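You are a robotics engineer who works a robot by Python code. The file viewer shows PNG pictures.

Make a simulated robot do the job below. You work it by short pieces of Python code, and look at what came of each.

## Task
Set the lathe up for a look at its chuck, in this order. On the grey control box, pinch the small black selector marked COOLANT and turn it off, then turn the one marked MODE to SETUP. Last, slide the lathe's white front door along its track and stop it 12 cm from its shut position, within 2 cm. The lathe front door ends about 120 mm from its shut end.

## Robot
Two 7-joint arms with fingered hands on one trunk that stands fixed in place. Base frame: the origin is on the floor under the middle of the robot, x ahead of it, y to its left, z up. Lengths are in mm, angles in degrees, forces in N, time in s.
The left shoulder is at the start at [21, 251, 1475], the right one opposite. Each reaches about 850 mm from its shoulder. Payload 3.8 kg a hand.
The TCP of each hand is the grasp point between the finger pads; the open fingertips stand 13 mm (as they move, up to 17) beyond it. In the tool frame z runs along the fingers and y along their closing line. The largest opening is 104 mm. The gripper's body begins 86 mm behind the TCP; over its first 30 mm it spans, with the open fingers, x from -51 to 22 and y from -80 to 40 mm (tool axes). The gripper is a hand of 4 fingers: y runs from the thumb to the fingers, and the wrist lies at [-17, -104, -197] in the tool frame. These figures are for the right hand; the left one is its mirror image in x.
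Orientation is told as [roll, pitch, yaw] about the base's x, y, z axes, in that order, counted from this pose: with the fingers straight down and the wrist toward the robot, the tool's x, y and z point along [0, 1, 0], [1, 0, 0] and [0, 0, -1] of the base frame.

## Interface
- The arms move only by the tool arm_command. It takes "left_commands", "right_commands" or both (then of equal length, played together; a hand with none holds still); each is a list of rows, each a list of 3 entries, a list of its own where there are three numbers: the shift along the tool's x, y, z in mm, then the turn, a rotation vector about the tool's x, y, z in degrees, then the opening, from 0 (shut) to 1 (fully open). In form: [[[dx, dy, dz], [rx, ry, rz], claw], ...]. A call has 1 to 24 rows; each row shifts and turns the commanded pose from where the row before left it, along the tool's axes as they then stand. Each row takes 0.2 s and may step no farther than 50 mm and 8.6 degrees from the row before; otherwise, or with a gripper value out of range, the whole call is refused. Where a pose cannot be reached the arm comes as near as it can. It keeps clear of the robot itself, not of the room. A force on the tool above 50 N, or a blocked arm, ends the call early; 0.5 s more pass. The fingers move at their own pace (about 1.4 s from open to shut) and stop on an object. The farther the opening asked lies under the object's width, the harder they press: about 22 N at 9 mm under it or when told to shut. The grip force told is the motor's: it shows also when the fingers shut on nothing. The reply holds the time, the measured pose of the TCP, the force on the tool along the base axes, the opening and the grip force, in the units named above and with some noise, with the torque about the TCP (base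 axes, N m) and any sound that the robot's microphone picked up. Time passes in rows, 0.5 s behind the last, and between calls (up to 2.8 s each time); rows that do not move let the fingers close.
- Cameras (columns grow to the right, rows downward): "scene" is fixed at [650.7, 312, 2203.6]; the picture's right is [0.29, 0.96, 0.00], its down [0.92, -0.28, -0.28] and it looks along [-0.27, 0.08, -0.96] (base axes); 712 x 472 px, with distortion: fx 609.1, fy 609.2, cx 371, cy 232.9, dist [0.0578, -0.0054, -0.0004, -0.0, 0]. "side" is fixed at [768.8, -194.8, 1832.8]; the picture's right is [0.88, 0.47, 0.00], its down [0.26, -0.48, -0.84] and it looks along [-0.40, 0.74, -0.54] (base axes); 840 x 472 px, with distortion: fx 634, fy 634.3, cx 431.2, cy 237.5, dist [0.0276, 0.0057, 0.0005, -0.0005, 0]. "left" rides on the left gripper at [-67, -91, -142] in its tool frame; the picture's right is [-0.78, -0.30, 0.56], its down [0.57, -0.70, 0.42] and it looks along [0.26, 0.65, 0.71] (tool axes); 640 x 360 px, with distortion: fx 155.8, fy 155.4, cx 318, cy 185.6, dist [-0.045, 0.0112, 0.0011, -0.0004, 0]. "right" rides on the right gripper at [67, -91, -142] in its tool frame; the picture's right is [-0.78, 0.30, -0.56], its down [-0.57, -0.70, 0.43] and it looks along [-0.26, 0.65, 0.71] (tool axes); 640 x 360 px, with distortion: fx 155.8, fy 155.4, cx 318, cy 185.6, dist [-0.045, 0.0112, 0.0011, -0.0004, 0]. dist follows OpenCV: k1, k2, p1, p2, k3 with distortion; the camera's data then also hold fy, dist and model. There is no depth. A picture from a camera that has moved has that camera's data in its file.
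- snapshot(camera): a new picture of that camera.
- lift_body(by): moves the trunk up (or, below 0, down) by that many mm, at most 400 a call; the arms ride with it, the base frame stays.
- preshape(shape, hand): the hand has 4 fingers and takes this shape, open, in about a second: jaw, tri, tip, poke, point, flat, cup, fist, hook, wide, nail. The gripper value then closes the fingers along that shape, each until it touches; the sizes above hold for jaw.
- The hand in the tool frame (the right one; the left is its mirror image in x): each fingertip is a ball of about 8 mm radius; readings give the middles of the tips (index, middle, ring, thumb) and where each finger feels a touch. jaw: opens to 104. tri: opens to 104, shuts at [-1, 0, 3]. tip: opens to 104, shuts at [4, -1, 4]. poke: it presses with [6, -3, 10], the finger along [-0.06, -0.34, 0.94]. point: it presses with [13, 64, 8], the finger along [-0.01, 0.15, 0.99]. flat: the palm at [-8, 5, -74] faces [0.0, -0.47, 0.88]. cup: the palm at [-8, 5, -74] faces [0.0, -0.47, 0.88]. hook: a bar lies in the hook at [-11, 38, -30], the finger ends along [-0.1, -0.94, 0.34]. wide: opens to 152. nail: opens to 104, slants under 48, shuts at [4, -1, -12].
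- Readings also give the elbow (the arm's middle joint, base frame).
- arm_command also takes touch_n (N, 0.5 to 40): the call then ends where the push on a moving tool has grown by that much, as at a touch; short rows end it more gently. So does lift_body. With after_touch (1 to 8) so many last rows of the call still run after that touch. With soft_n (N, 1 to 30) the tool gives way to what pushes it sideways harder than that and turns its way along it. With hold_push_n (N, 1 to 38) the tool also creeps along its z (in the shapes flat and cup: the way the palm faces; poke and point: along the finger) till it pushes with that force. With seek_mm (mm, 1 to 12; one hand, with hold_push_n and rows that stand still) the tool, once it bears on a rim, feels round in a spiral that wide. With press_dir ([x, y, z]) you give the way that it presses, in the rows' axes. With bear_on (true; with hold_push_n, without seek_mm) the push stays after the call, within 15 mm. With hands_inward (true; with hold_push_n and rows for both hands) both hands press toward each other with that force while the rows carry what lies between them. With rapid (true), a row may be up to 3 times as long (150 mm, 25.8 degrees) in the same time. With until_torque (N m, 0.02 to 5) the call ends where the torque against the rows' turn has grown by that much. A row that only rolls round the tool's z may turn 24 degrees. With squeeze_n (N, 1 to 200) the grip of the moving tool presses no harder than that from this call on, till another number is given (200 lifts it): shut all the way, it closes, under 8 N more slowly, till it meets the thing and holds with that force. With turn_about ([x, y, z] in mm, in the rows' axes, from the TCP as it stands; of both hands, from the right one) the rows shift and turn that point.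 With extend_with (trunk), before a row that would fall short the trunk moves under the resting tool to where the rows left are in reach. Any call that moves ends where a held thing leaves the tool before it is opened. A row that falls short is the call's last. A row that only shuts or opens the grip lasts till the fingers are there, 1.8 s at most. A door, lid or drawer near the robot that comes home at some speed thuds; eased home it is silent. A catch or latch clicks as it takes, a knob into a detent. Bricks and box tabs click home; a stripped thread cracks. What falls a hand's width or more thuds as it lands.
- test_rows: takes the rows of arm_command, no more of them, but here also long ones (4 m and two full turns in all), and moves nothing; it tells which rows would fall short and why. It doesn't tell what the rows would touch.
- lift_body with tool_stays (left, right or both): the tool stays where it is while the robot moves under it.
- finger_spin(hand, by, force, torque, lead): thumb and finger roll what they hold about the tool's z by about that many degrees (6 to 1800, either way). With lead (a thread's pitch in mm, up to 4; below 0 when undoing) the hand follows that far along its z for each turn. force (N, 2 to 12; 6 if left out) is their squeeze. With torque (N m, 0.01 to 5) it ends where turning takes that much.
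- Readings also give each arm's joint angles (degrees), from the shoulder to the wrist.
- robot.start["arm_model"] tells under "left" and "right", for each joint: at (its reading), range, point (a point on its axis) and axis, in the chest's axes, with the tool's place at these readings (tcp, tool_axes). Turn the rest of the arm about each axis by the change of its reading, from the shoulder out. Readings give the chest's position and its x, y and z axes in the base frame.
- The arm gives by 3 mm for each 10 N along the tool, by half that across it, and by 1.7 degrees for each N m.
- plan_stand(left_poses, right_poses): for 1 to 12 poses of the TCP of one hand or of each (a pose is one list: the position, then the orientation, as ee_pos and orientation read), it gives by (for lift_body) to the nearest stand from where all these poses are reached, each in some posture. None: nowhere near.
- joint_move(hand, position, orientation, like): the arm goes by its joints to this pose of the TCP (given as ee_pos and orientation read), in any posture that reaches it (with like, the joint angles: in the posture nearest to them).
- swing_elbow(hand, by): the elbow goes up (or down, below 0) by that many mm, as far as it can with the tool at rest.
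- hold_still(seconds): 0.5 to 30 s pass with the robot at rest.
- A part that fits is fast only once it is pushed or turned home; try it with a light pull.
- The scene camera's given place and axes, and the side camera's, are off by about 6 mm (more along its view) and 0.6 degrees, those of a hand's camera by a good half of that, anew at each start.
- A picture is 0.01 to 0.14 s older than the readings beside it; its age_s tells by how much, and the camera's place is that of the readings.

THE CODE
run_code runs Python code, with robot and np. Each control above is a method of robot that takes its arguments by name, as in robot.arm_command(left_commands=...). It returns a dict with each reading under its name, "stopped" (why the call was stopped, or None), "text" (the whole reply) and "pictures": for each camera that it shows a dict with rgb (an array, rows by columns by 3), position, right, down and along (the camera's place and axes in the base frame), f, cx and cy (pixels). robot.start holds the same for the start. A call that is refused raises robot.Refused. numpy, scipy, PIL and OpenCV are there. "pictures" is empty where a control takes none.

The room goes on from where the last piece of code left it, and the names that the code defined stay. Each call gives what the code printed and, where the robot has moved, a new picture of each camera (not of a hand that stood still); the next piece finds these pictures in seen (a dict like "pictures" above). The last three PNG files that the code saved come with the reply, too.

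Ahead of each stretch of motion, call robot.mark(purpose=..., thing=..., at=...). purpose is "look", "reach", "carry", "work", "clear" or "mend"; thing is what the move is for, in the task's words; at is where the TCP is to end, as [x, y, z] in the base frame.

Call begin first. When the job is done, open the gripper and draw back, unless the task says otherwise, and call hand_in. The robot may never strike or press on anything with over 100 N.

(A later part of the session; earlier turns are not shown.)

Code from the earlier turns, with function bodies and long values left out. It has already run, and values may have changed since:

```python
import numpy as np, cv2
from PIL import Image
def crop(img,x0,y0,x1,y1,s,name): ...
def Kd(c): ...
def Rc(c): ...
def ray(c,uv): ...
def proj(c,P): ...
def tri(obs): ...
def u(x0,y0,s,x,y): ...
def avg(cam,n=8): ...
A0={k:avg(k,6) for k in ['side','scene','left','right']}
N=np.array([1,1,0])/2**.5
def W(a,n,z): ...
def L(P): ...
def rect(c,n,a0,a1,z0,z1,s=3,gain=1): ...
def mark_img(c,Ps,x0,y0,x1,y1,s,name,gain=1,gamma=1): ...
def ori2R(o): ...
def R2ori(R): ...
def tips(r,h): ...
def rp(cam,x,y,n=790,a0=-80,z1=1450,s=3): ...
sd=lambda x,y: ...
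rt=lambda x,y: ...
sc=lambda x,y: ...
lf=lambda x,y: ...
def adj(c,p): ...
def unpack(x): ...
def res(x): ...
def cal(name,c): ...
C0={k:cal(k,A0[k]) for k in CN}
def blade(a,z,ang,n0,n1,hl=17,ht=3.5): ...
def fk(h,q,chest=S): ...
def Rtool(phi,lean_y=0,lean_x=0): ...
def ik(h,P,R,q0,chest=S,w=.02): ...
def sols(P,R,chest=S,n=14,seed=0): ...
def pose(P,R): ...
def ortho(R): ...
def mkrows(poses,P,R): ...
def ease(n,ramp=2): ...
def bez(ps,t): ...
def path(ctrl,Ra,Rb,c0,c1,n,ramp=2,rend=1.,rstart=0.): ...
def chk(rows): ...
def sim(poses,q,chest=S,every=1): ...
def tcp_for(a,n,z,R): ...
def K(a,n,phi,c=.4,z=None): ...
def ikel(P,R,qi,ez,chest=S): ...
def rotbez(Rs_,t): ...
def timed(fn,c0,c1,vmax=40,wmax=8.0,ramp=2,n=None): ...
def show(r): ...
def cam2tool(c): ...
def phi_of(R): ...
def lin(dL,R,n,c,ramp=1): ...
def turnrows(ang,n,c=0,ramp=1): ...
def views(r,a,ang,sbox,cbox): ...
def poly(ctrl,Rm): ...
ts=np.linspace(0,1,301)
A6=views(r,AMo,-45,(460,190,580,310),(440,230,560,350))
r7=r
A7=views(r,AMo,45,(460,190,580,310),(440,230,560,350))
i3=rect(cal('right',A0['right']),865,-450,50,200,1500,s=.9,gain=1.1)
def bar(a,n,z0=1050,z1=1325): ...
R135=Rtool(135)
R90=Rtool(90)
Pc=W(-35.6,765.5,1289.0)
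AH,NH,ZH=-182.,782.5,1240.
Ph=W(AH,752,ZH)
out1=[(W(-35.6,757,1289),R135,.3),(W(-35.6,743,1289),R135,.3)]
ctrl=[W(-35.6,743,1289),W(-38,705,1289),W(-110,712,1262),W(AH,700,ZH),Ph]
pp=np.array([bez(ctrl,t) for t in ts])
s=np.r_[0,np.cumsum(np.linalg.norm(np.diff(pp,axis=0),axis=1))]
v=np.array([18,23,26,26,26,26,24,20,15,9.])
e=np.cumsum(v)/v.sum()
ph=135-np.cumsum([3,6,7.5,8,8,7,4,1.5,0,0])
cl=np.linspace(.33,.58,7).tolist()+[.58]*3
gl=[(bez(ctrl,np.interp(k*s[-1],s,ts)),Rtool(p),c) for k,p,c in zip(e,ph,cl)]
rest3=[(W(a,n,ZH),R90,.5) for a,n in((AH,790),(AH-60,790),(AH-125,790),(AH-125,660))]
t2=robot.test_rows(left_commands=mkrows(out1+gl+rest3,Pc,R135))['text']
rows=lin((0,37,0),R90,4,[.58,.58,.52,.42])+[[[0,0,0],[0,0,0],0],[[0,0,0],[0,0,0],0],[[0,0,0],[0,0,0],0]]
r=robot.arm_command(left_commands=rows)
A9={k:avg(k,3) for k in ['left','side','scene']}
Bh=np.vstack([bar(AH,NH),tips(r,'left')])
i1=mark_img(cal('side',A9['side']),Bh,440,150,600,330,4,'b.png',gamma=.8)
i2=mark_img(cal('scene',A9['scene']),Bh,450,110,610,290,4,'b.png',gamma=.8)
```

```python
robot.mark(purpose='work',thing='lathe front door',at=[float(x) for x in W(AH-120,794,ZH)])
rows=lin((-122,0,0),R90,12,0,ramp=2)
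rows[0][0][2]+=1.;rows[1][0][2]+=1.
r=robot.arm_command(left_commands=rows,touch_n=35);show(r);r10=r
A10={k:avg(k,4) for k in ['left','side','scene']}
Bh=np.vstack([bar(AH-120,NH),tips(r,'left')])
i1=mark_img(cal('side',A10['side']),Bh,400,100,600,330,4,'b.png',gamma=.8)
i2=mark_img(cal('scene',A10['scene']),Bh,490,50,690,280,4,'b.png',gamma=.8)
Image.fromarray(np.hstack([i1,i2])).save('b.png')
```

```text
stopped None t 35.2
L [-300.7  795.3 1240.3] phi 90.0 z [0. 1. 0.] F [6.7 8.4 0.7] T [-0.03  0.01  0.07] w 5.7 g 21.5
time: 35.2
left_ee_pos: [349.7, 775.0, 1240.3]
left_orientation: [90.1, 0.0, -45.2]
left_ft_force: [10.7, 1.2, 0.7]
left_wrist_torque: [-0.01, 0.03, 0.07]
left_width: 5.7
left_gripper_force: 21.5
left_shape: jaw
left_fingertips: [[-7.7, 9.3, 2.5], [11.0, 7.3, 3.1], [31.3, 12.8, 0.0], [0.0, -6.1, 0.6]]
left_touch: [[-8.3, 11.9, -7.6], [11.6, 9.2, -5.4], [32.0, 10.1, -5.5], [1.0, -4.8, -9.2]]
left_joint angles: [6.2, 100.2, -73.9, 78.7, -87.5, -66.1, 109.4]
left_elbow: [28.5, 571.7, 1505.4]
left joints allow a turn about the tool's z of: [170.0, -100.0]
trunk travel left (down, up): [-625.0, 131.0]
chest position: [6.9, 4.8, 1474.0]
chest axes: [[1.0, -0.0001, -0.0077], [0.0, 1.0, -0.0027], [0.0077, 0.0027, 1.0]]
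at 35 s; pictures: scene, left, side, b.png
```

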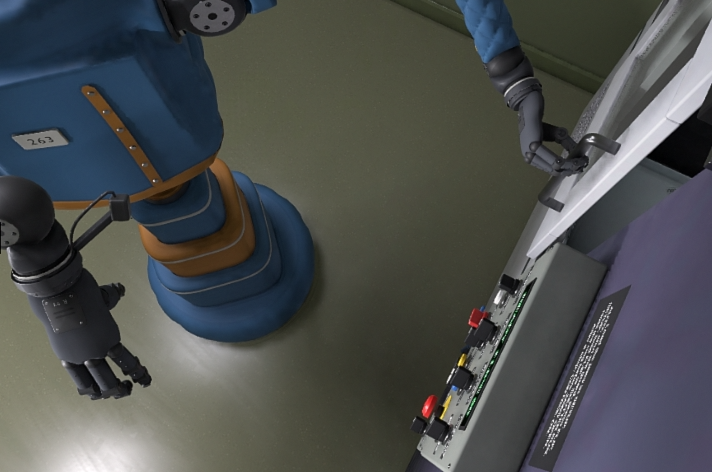

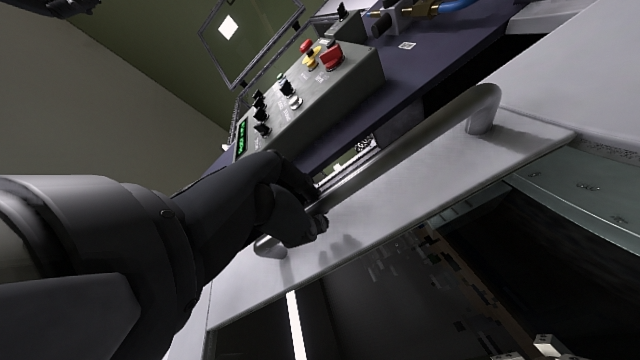

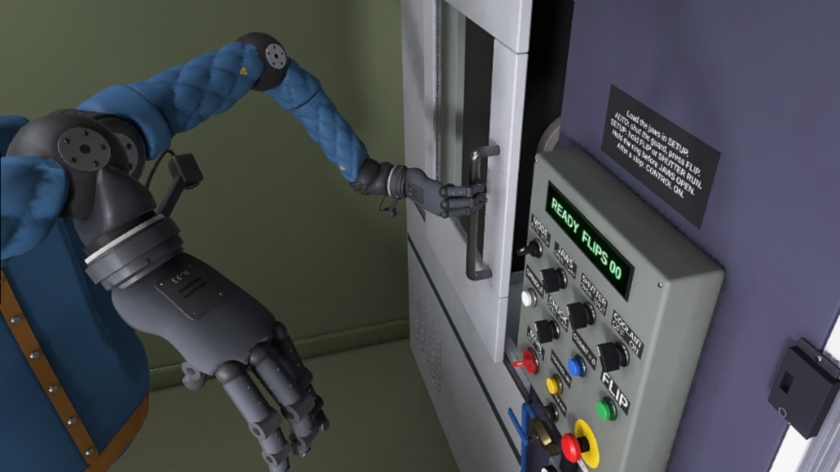

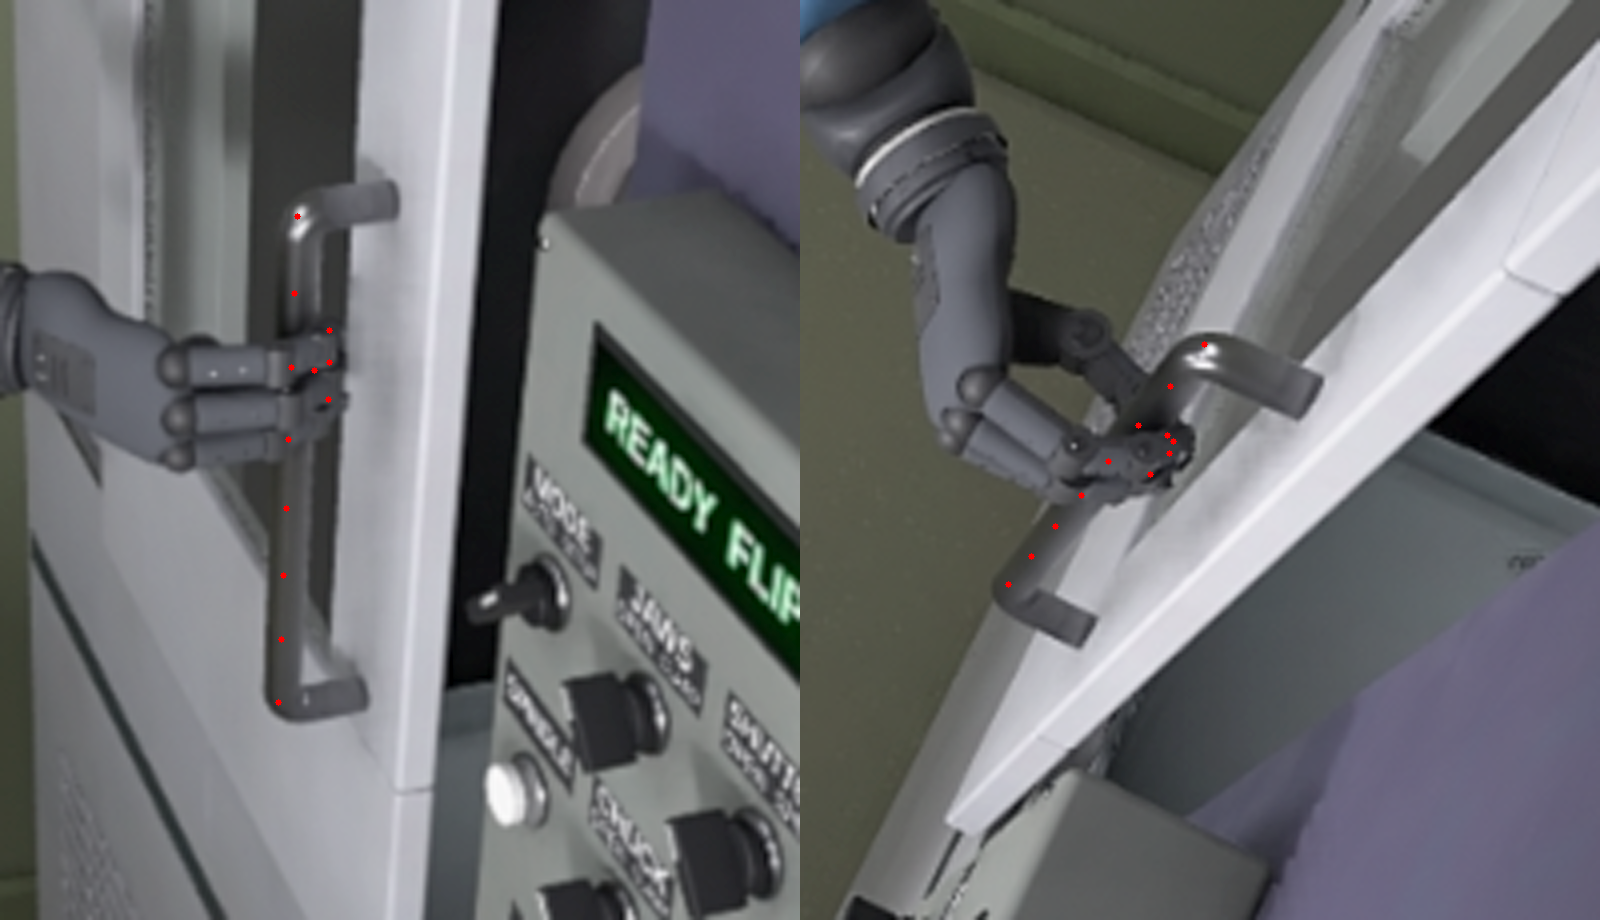

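```python
def onplane(c,uv,n):
    o,v=ray(c,uv);t=(n-o@N)/(v@N);return L(o+t*v)
def onz(c,uv,z):
    o,v=ray(c,uv);t=(z-o[2])/v[2];return L(o+t*v)
Cs=C0['side'];Cc=C0['scene']
# handle's top foot, before and after
b=tri([(Cs,u(440,150,4,338,112)),(Cc,u(450,110,4,552,408))]);a=tri([(Cs,u(400,100,4,393,200)),(Cc,u(490,50,4,512,397))])
print(L(b[0]),b[1],L(a[0]),a[1],'travel',L(b[0])[0]-L(a[0])[0])
i1=rect(cal('side',A0['side']),828,-420,-60,850,1600,s=1.5)
i2=rect(cal('side',A10['side']),828,-420,-60,850,1600,s=1.5)
Image.fromarray(np.hstack([i1,i2])).save('a.png')
i1=mark_img(A0['side'],[],480,340,570,450,7,'b.png',gamma=.6);i2=mark_img(A10['side'],[],480,340,570,450,7,'b.png',gamma=.6)
Image.fromarray(np.hstack([i1,i2])).save('b.png')
Image.fromarray(rect(cal('left',A10['left']),860,-330,-30,800,1200,s=2.5,gain=1.3)).save('c.png')
```

```text
[-180.46  827.19 1330.12] [0.4, 0.4] [-298.29  827.52 1328.43] [0.3, 0.3] travel 117.82834843987555
at 35 s; pictures: a.png, b.png, c.png
```

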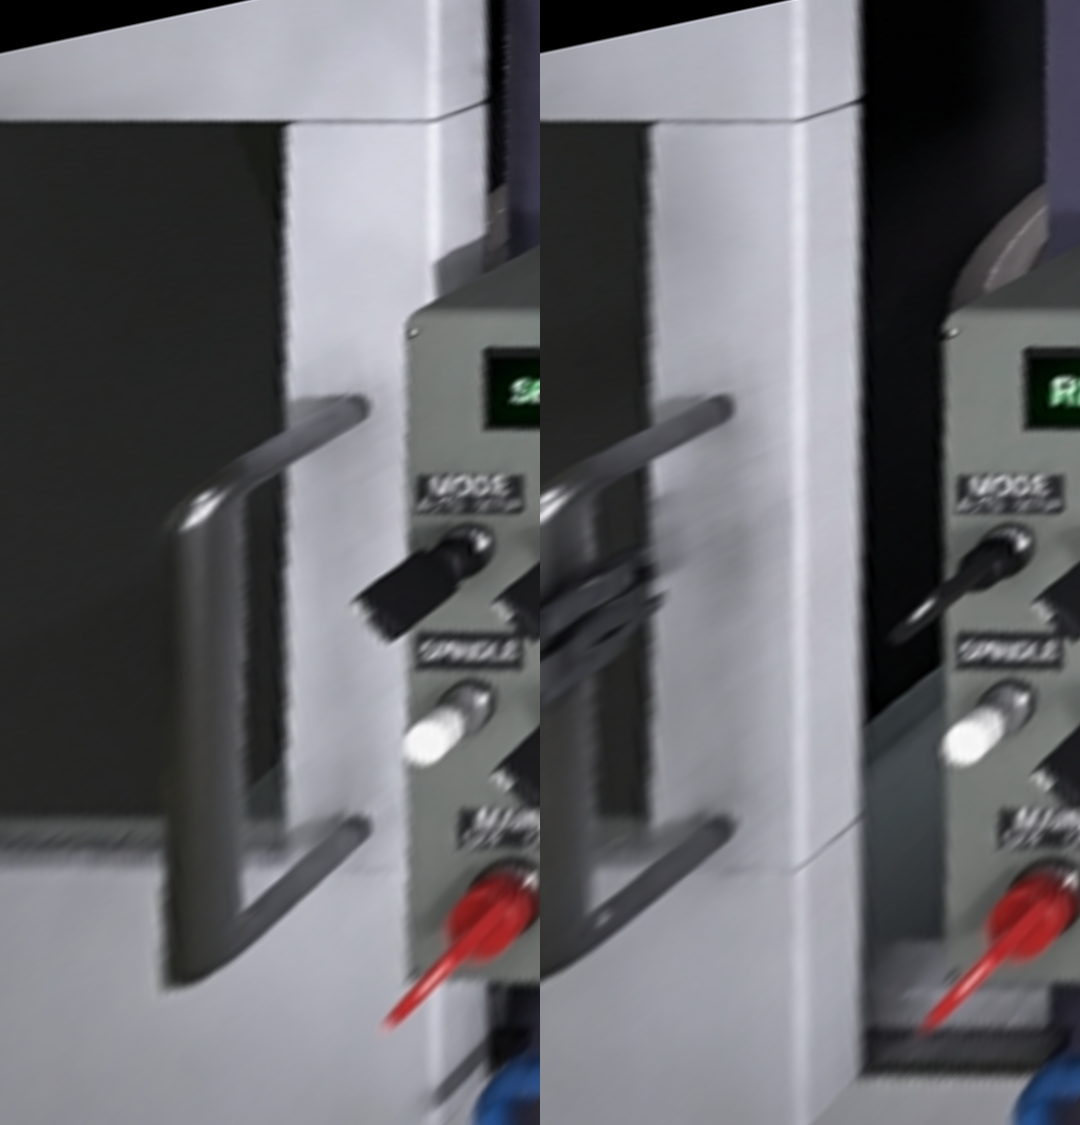

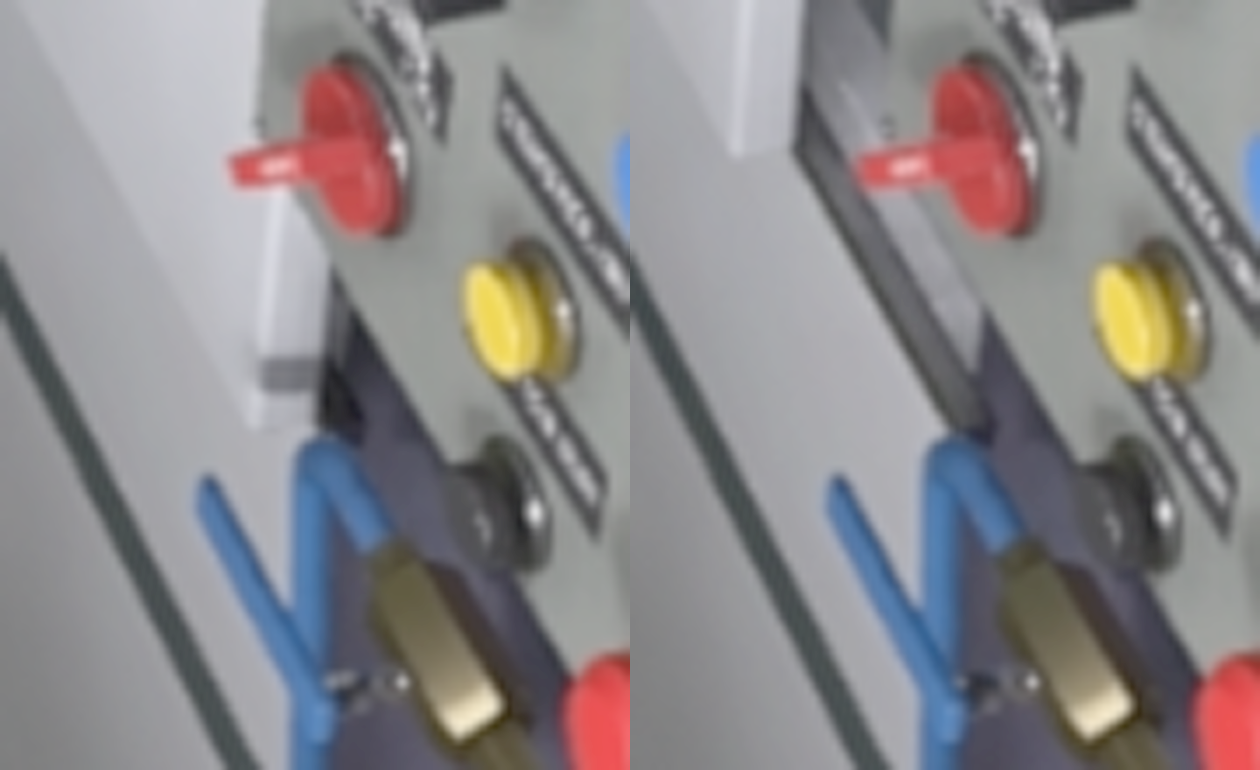

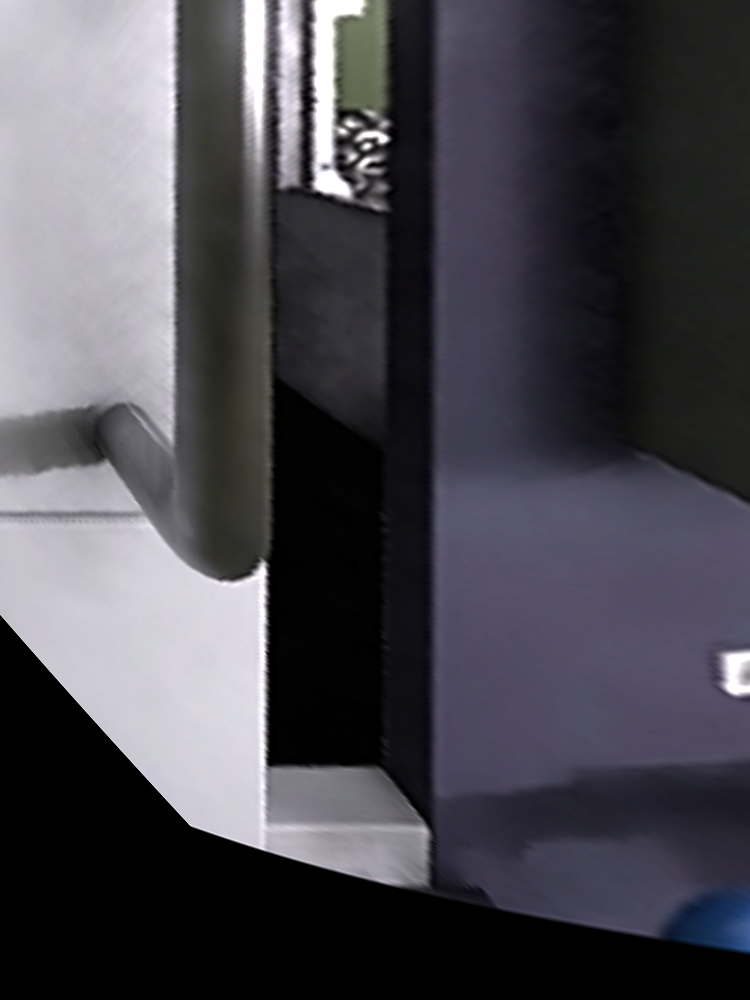

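```python
robot.mark(purpose='clear',thing='lathe front door handle',at=[float(x) for x in W(-302,675,ZH)])
r=robot.arm_command(left_commands=[[[0,0,0],[0,0,0],.55]]);print(r['stopped'],r['left_width'],L(r['left_ee_pos']),L(r['left_ft_force']),r.get('left_touch'))
if r['stopped'] is None and r['left_width']>45:
    rows=lin((0,-118,0),R90,7,[.58,.62,.7,.8,.9,1,1],ramp=2)
    r=robot.arm_command(left_commands=rows);show(r);r11=r
A11={k:avg(k,4) for k in ['left','side','scene','right']}
i1=rect(cal('side',A0['side']),828,-420,-60,850,1600,s=1.5)
i2=rect(cal('side',A11['side']),828,-420,-60,850,1600,s=1.5)
Image.fromarray(np.hstack([i1,i2])).save('a.png')
def edge(im):
    g=im[20:100].astype(float).mean((0,2));k=np.argmin(np.diff(g));return -420+k/1.5
print('door edge before/after',edge(i1),edge(i2),'travel',edge(i1)-edge(i2))
i1=rect(cal('side',A0['side']),765,-80,270,1040,1450,s=2,gain=1.3);i2=rect(cal('side',A11['side']),765,-80,270,1040,1450,s=2,gain=1.3)
Image.fromarray(np.hstack([i1,i2])).save('b.png')
```

```text
None 55.3 [-299.95  798.04 1240.  ] [-0.28  0.42  0.1 ] None
stopped None t 40.1
L [-303.4  672.5 1240.1] phi 90.1 z [0.01 1.   0.  ] F [-0.4  1.4 -0.6] T [-0.01 -0.01 -0.01] w 94.9 g 0.1
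time: 40.1
left_ee_pos: [261.0, 690.1, 1240.1]
left_orientation: [90.1, 0.1, -45.3]
left_ft_force: [0.7, 1.3, -0.6]
left_wrist_torque: [-0.01, 0.0, -0.01]
left_width: 94.9
left_gripper_force: 0.1
left_shape: jaw
left_fingertips: [[-12.0, 58.2, 3.0], [11.4, 58.9, 4.6], [35.0, 59.1, 0.3], [-0.8, -61.2, 1.3]]
left_joint angles: [2.8, 108.8, -87.6, 103.2, -81.9, -84.4, 94.6]
left_elbow: [17.9, 564.4, 1552.6]
left joints allow a turn about the tool's z of: [180.0, -60.0]
trunk travel left (down, up): [-625.0, 131.0]
chest position: [3.3, 2.4, 1473.5]
chest axes: [[1.0, 0.0, -0.0055], [0.0, 1.0, -0.0019], [0.0055, 0.0019, 1.0]]
door edge before/after -96.0 -208.0 travel 112.0
at 40 s; pictures: scene, left, side, a.png, b.png
```

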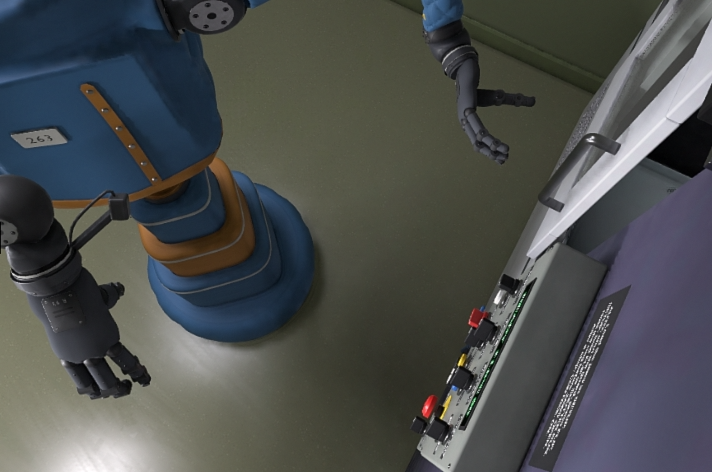

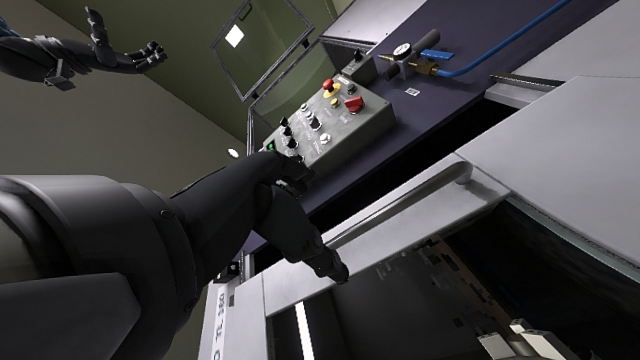

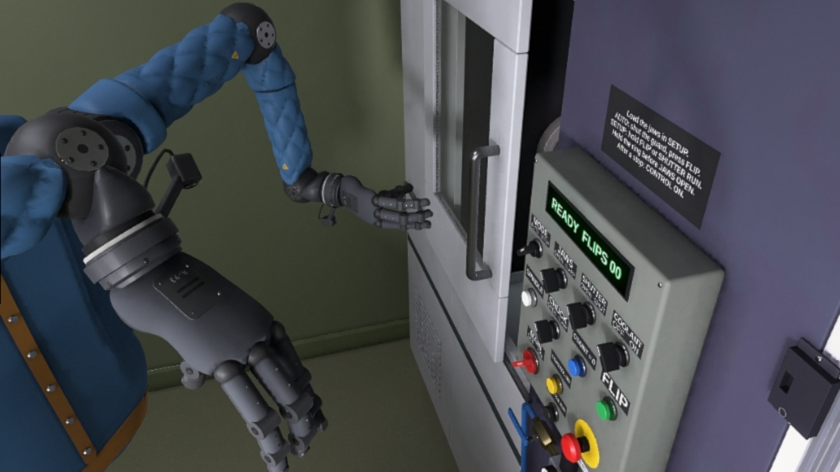

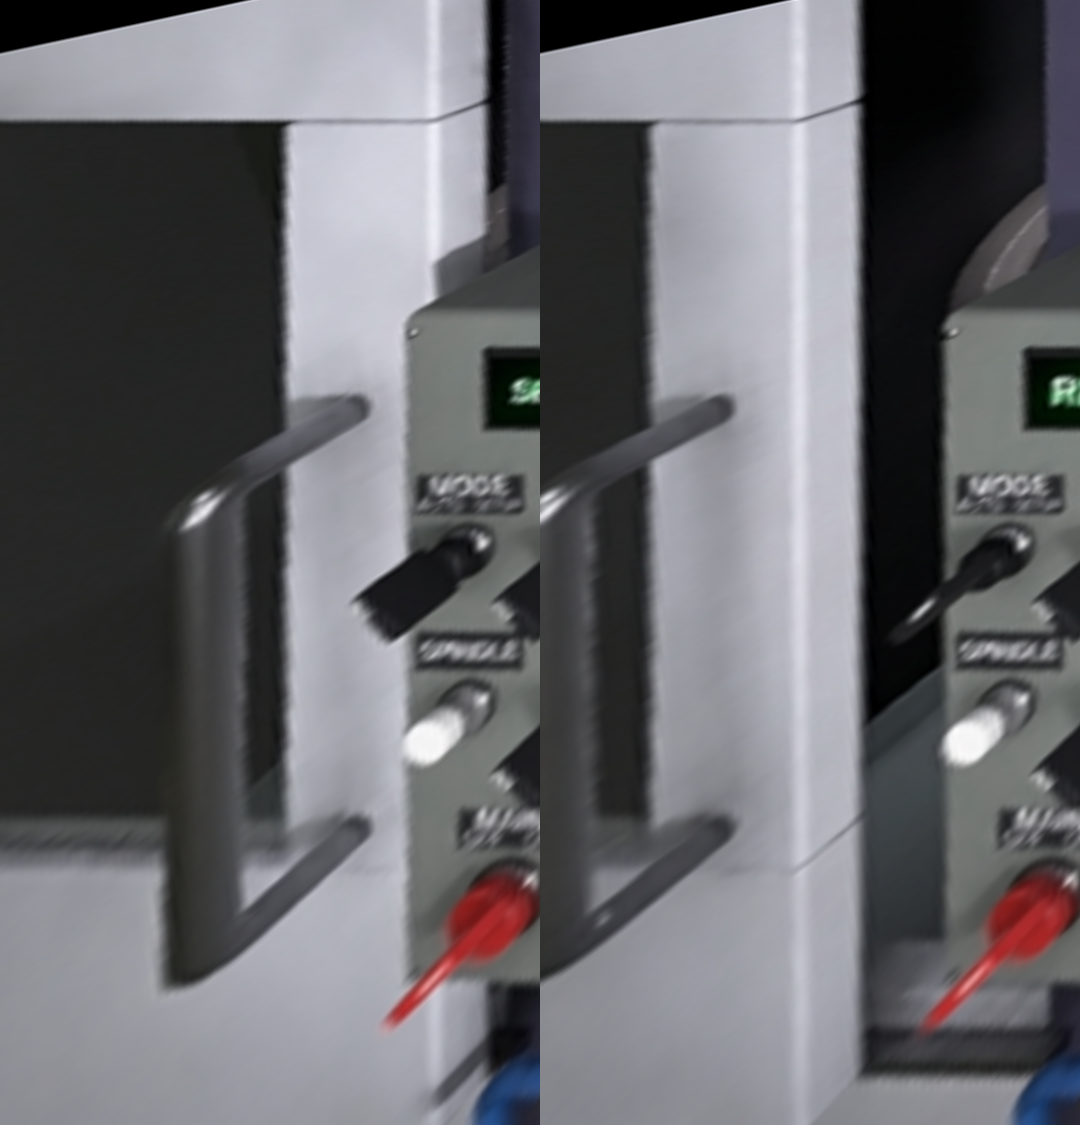

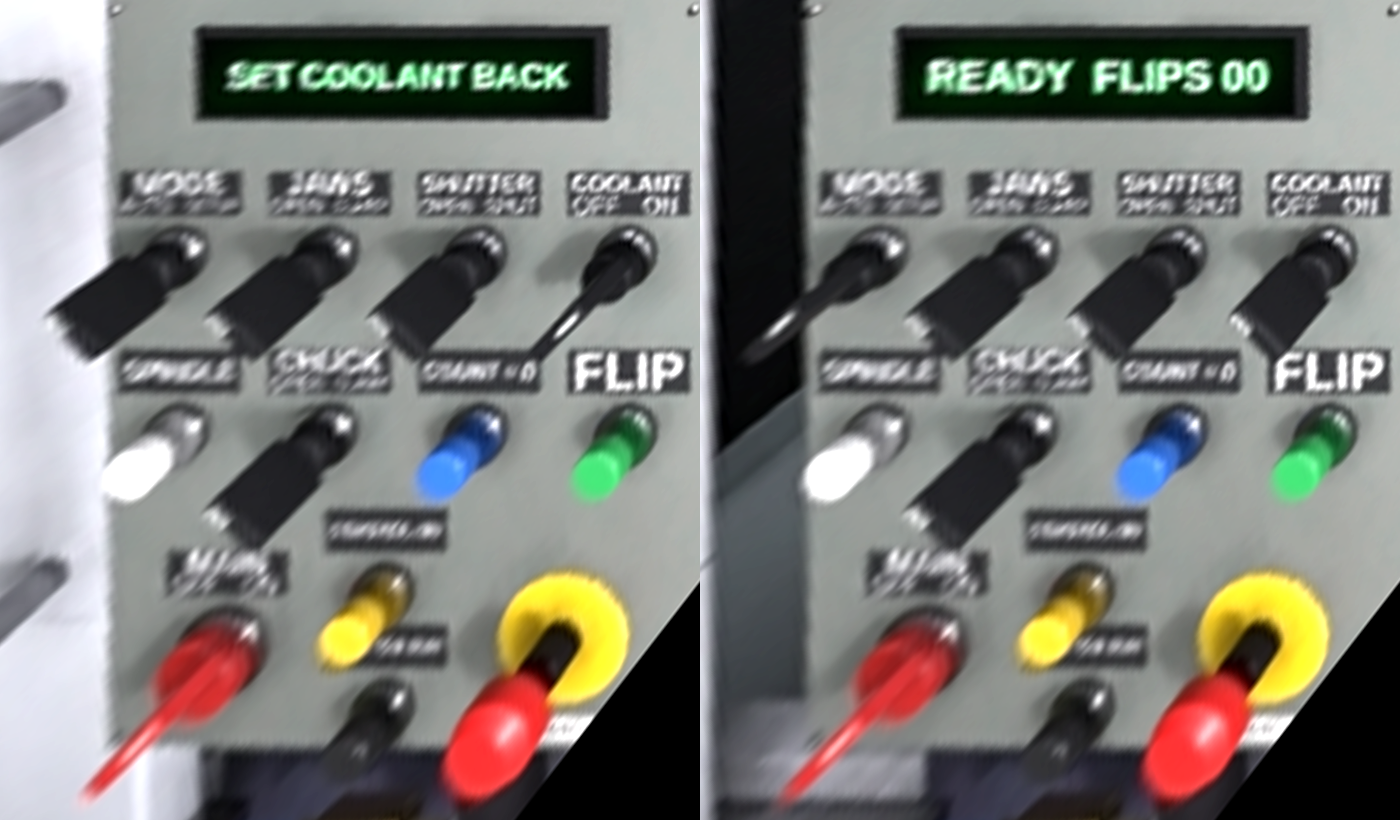

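Request:
hand_in()

```text
Handed in.
```

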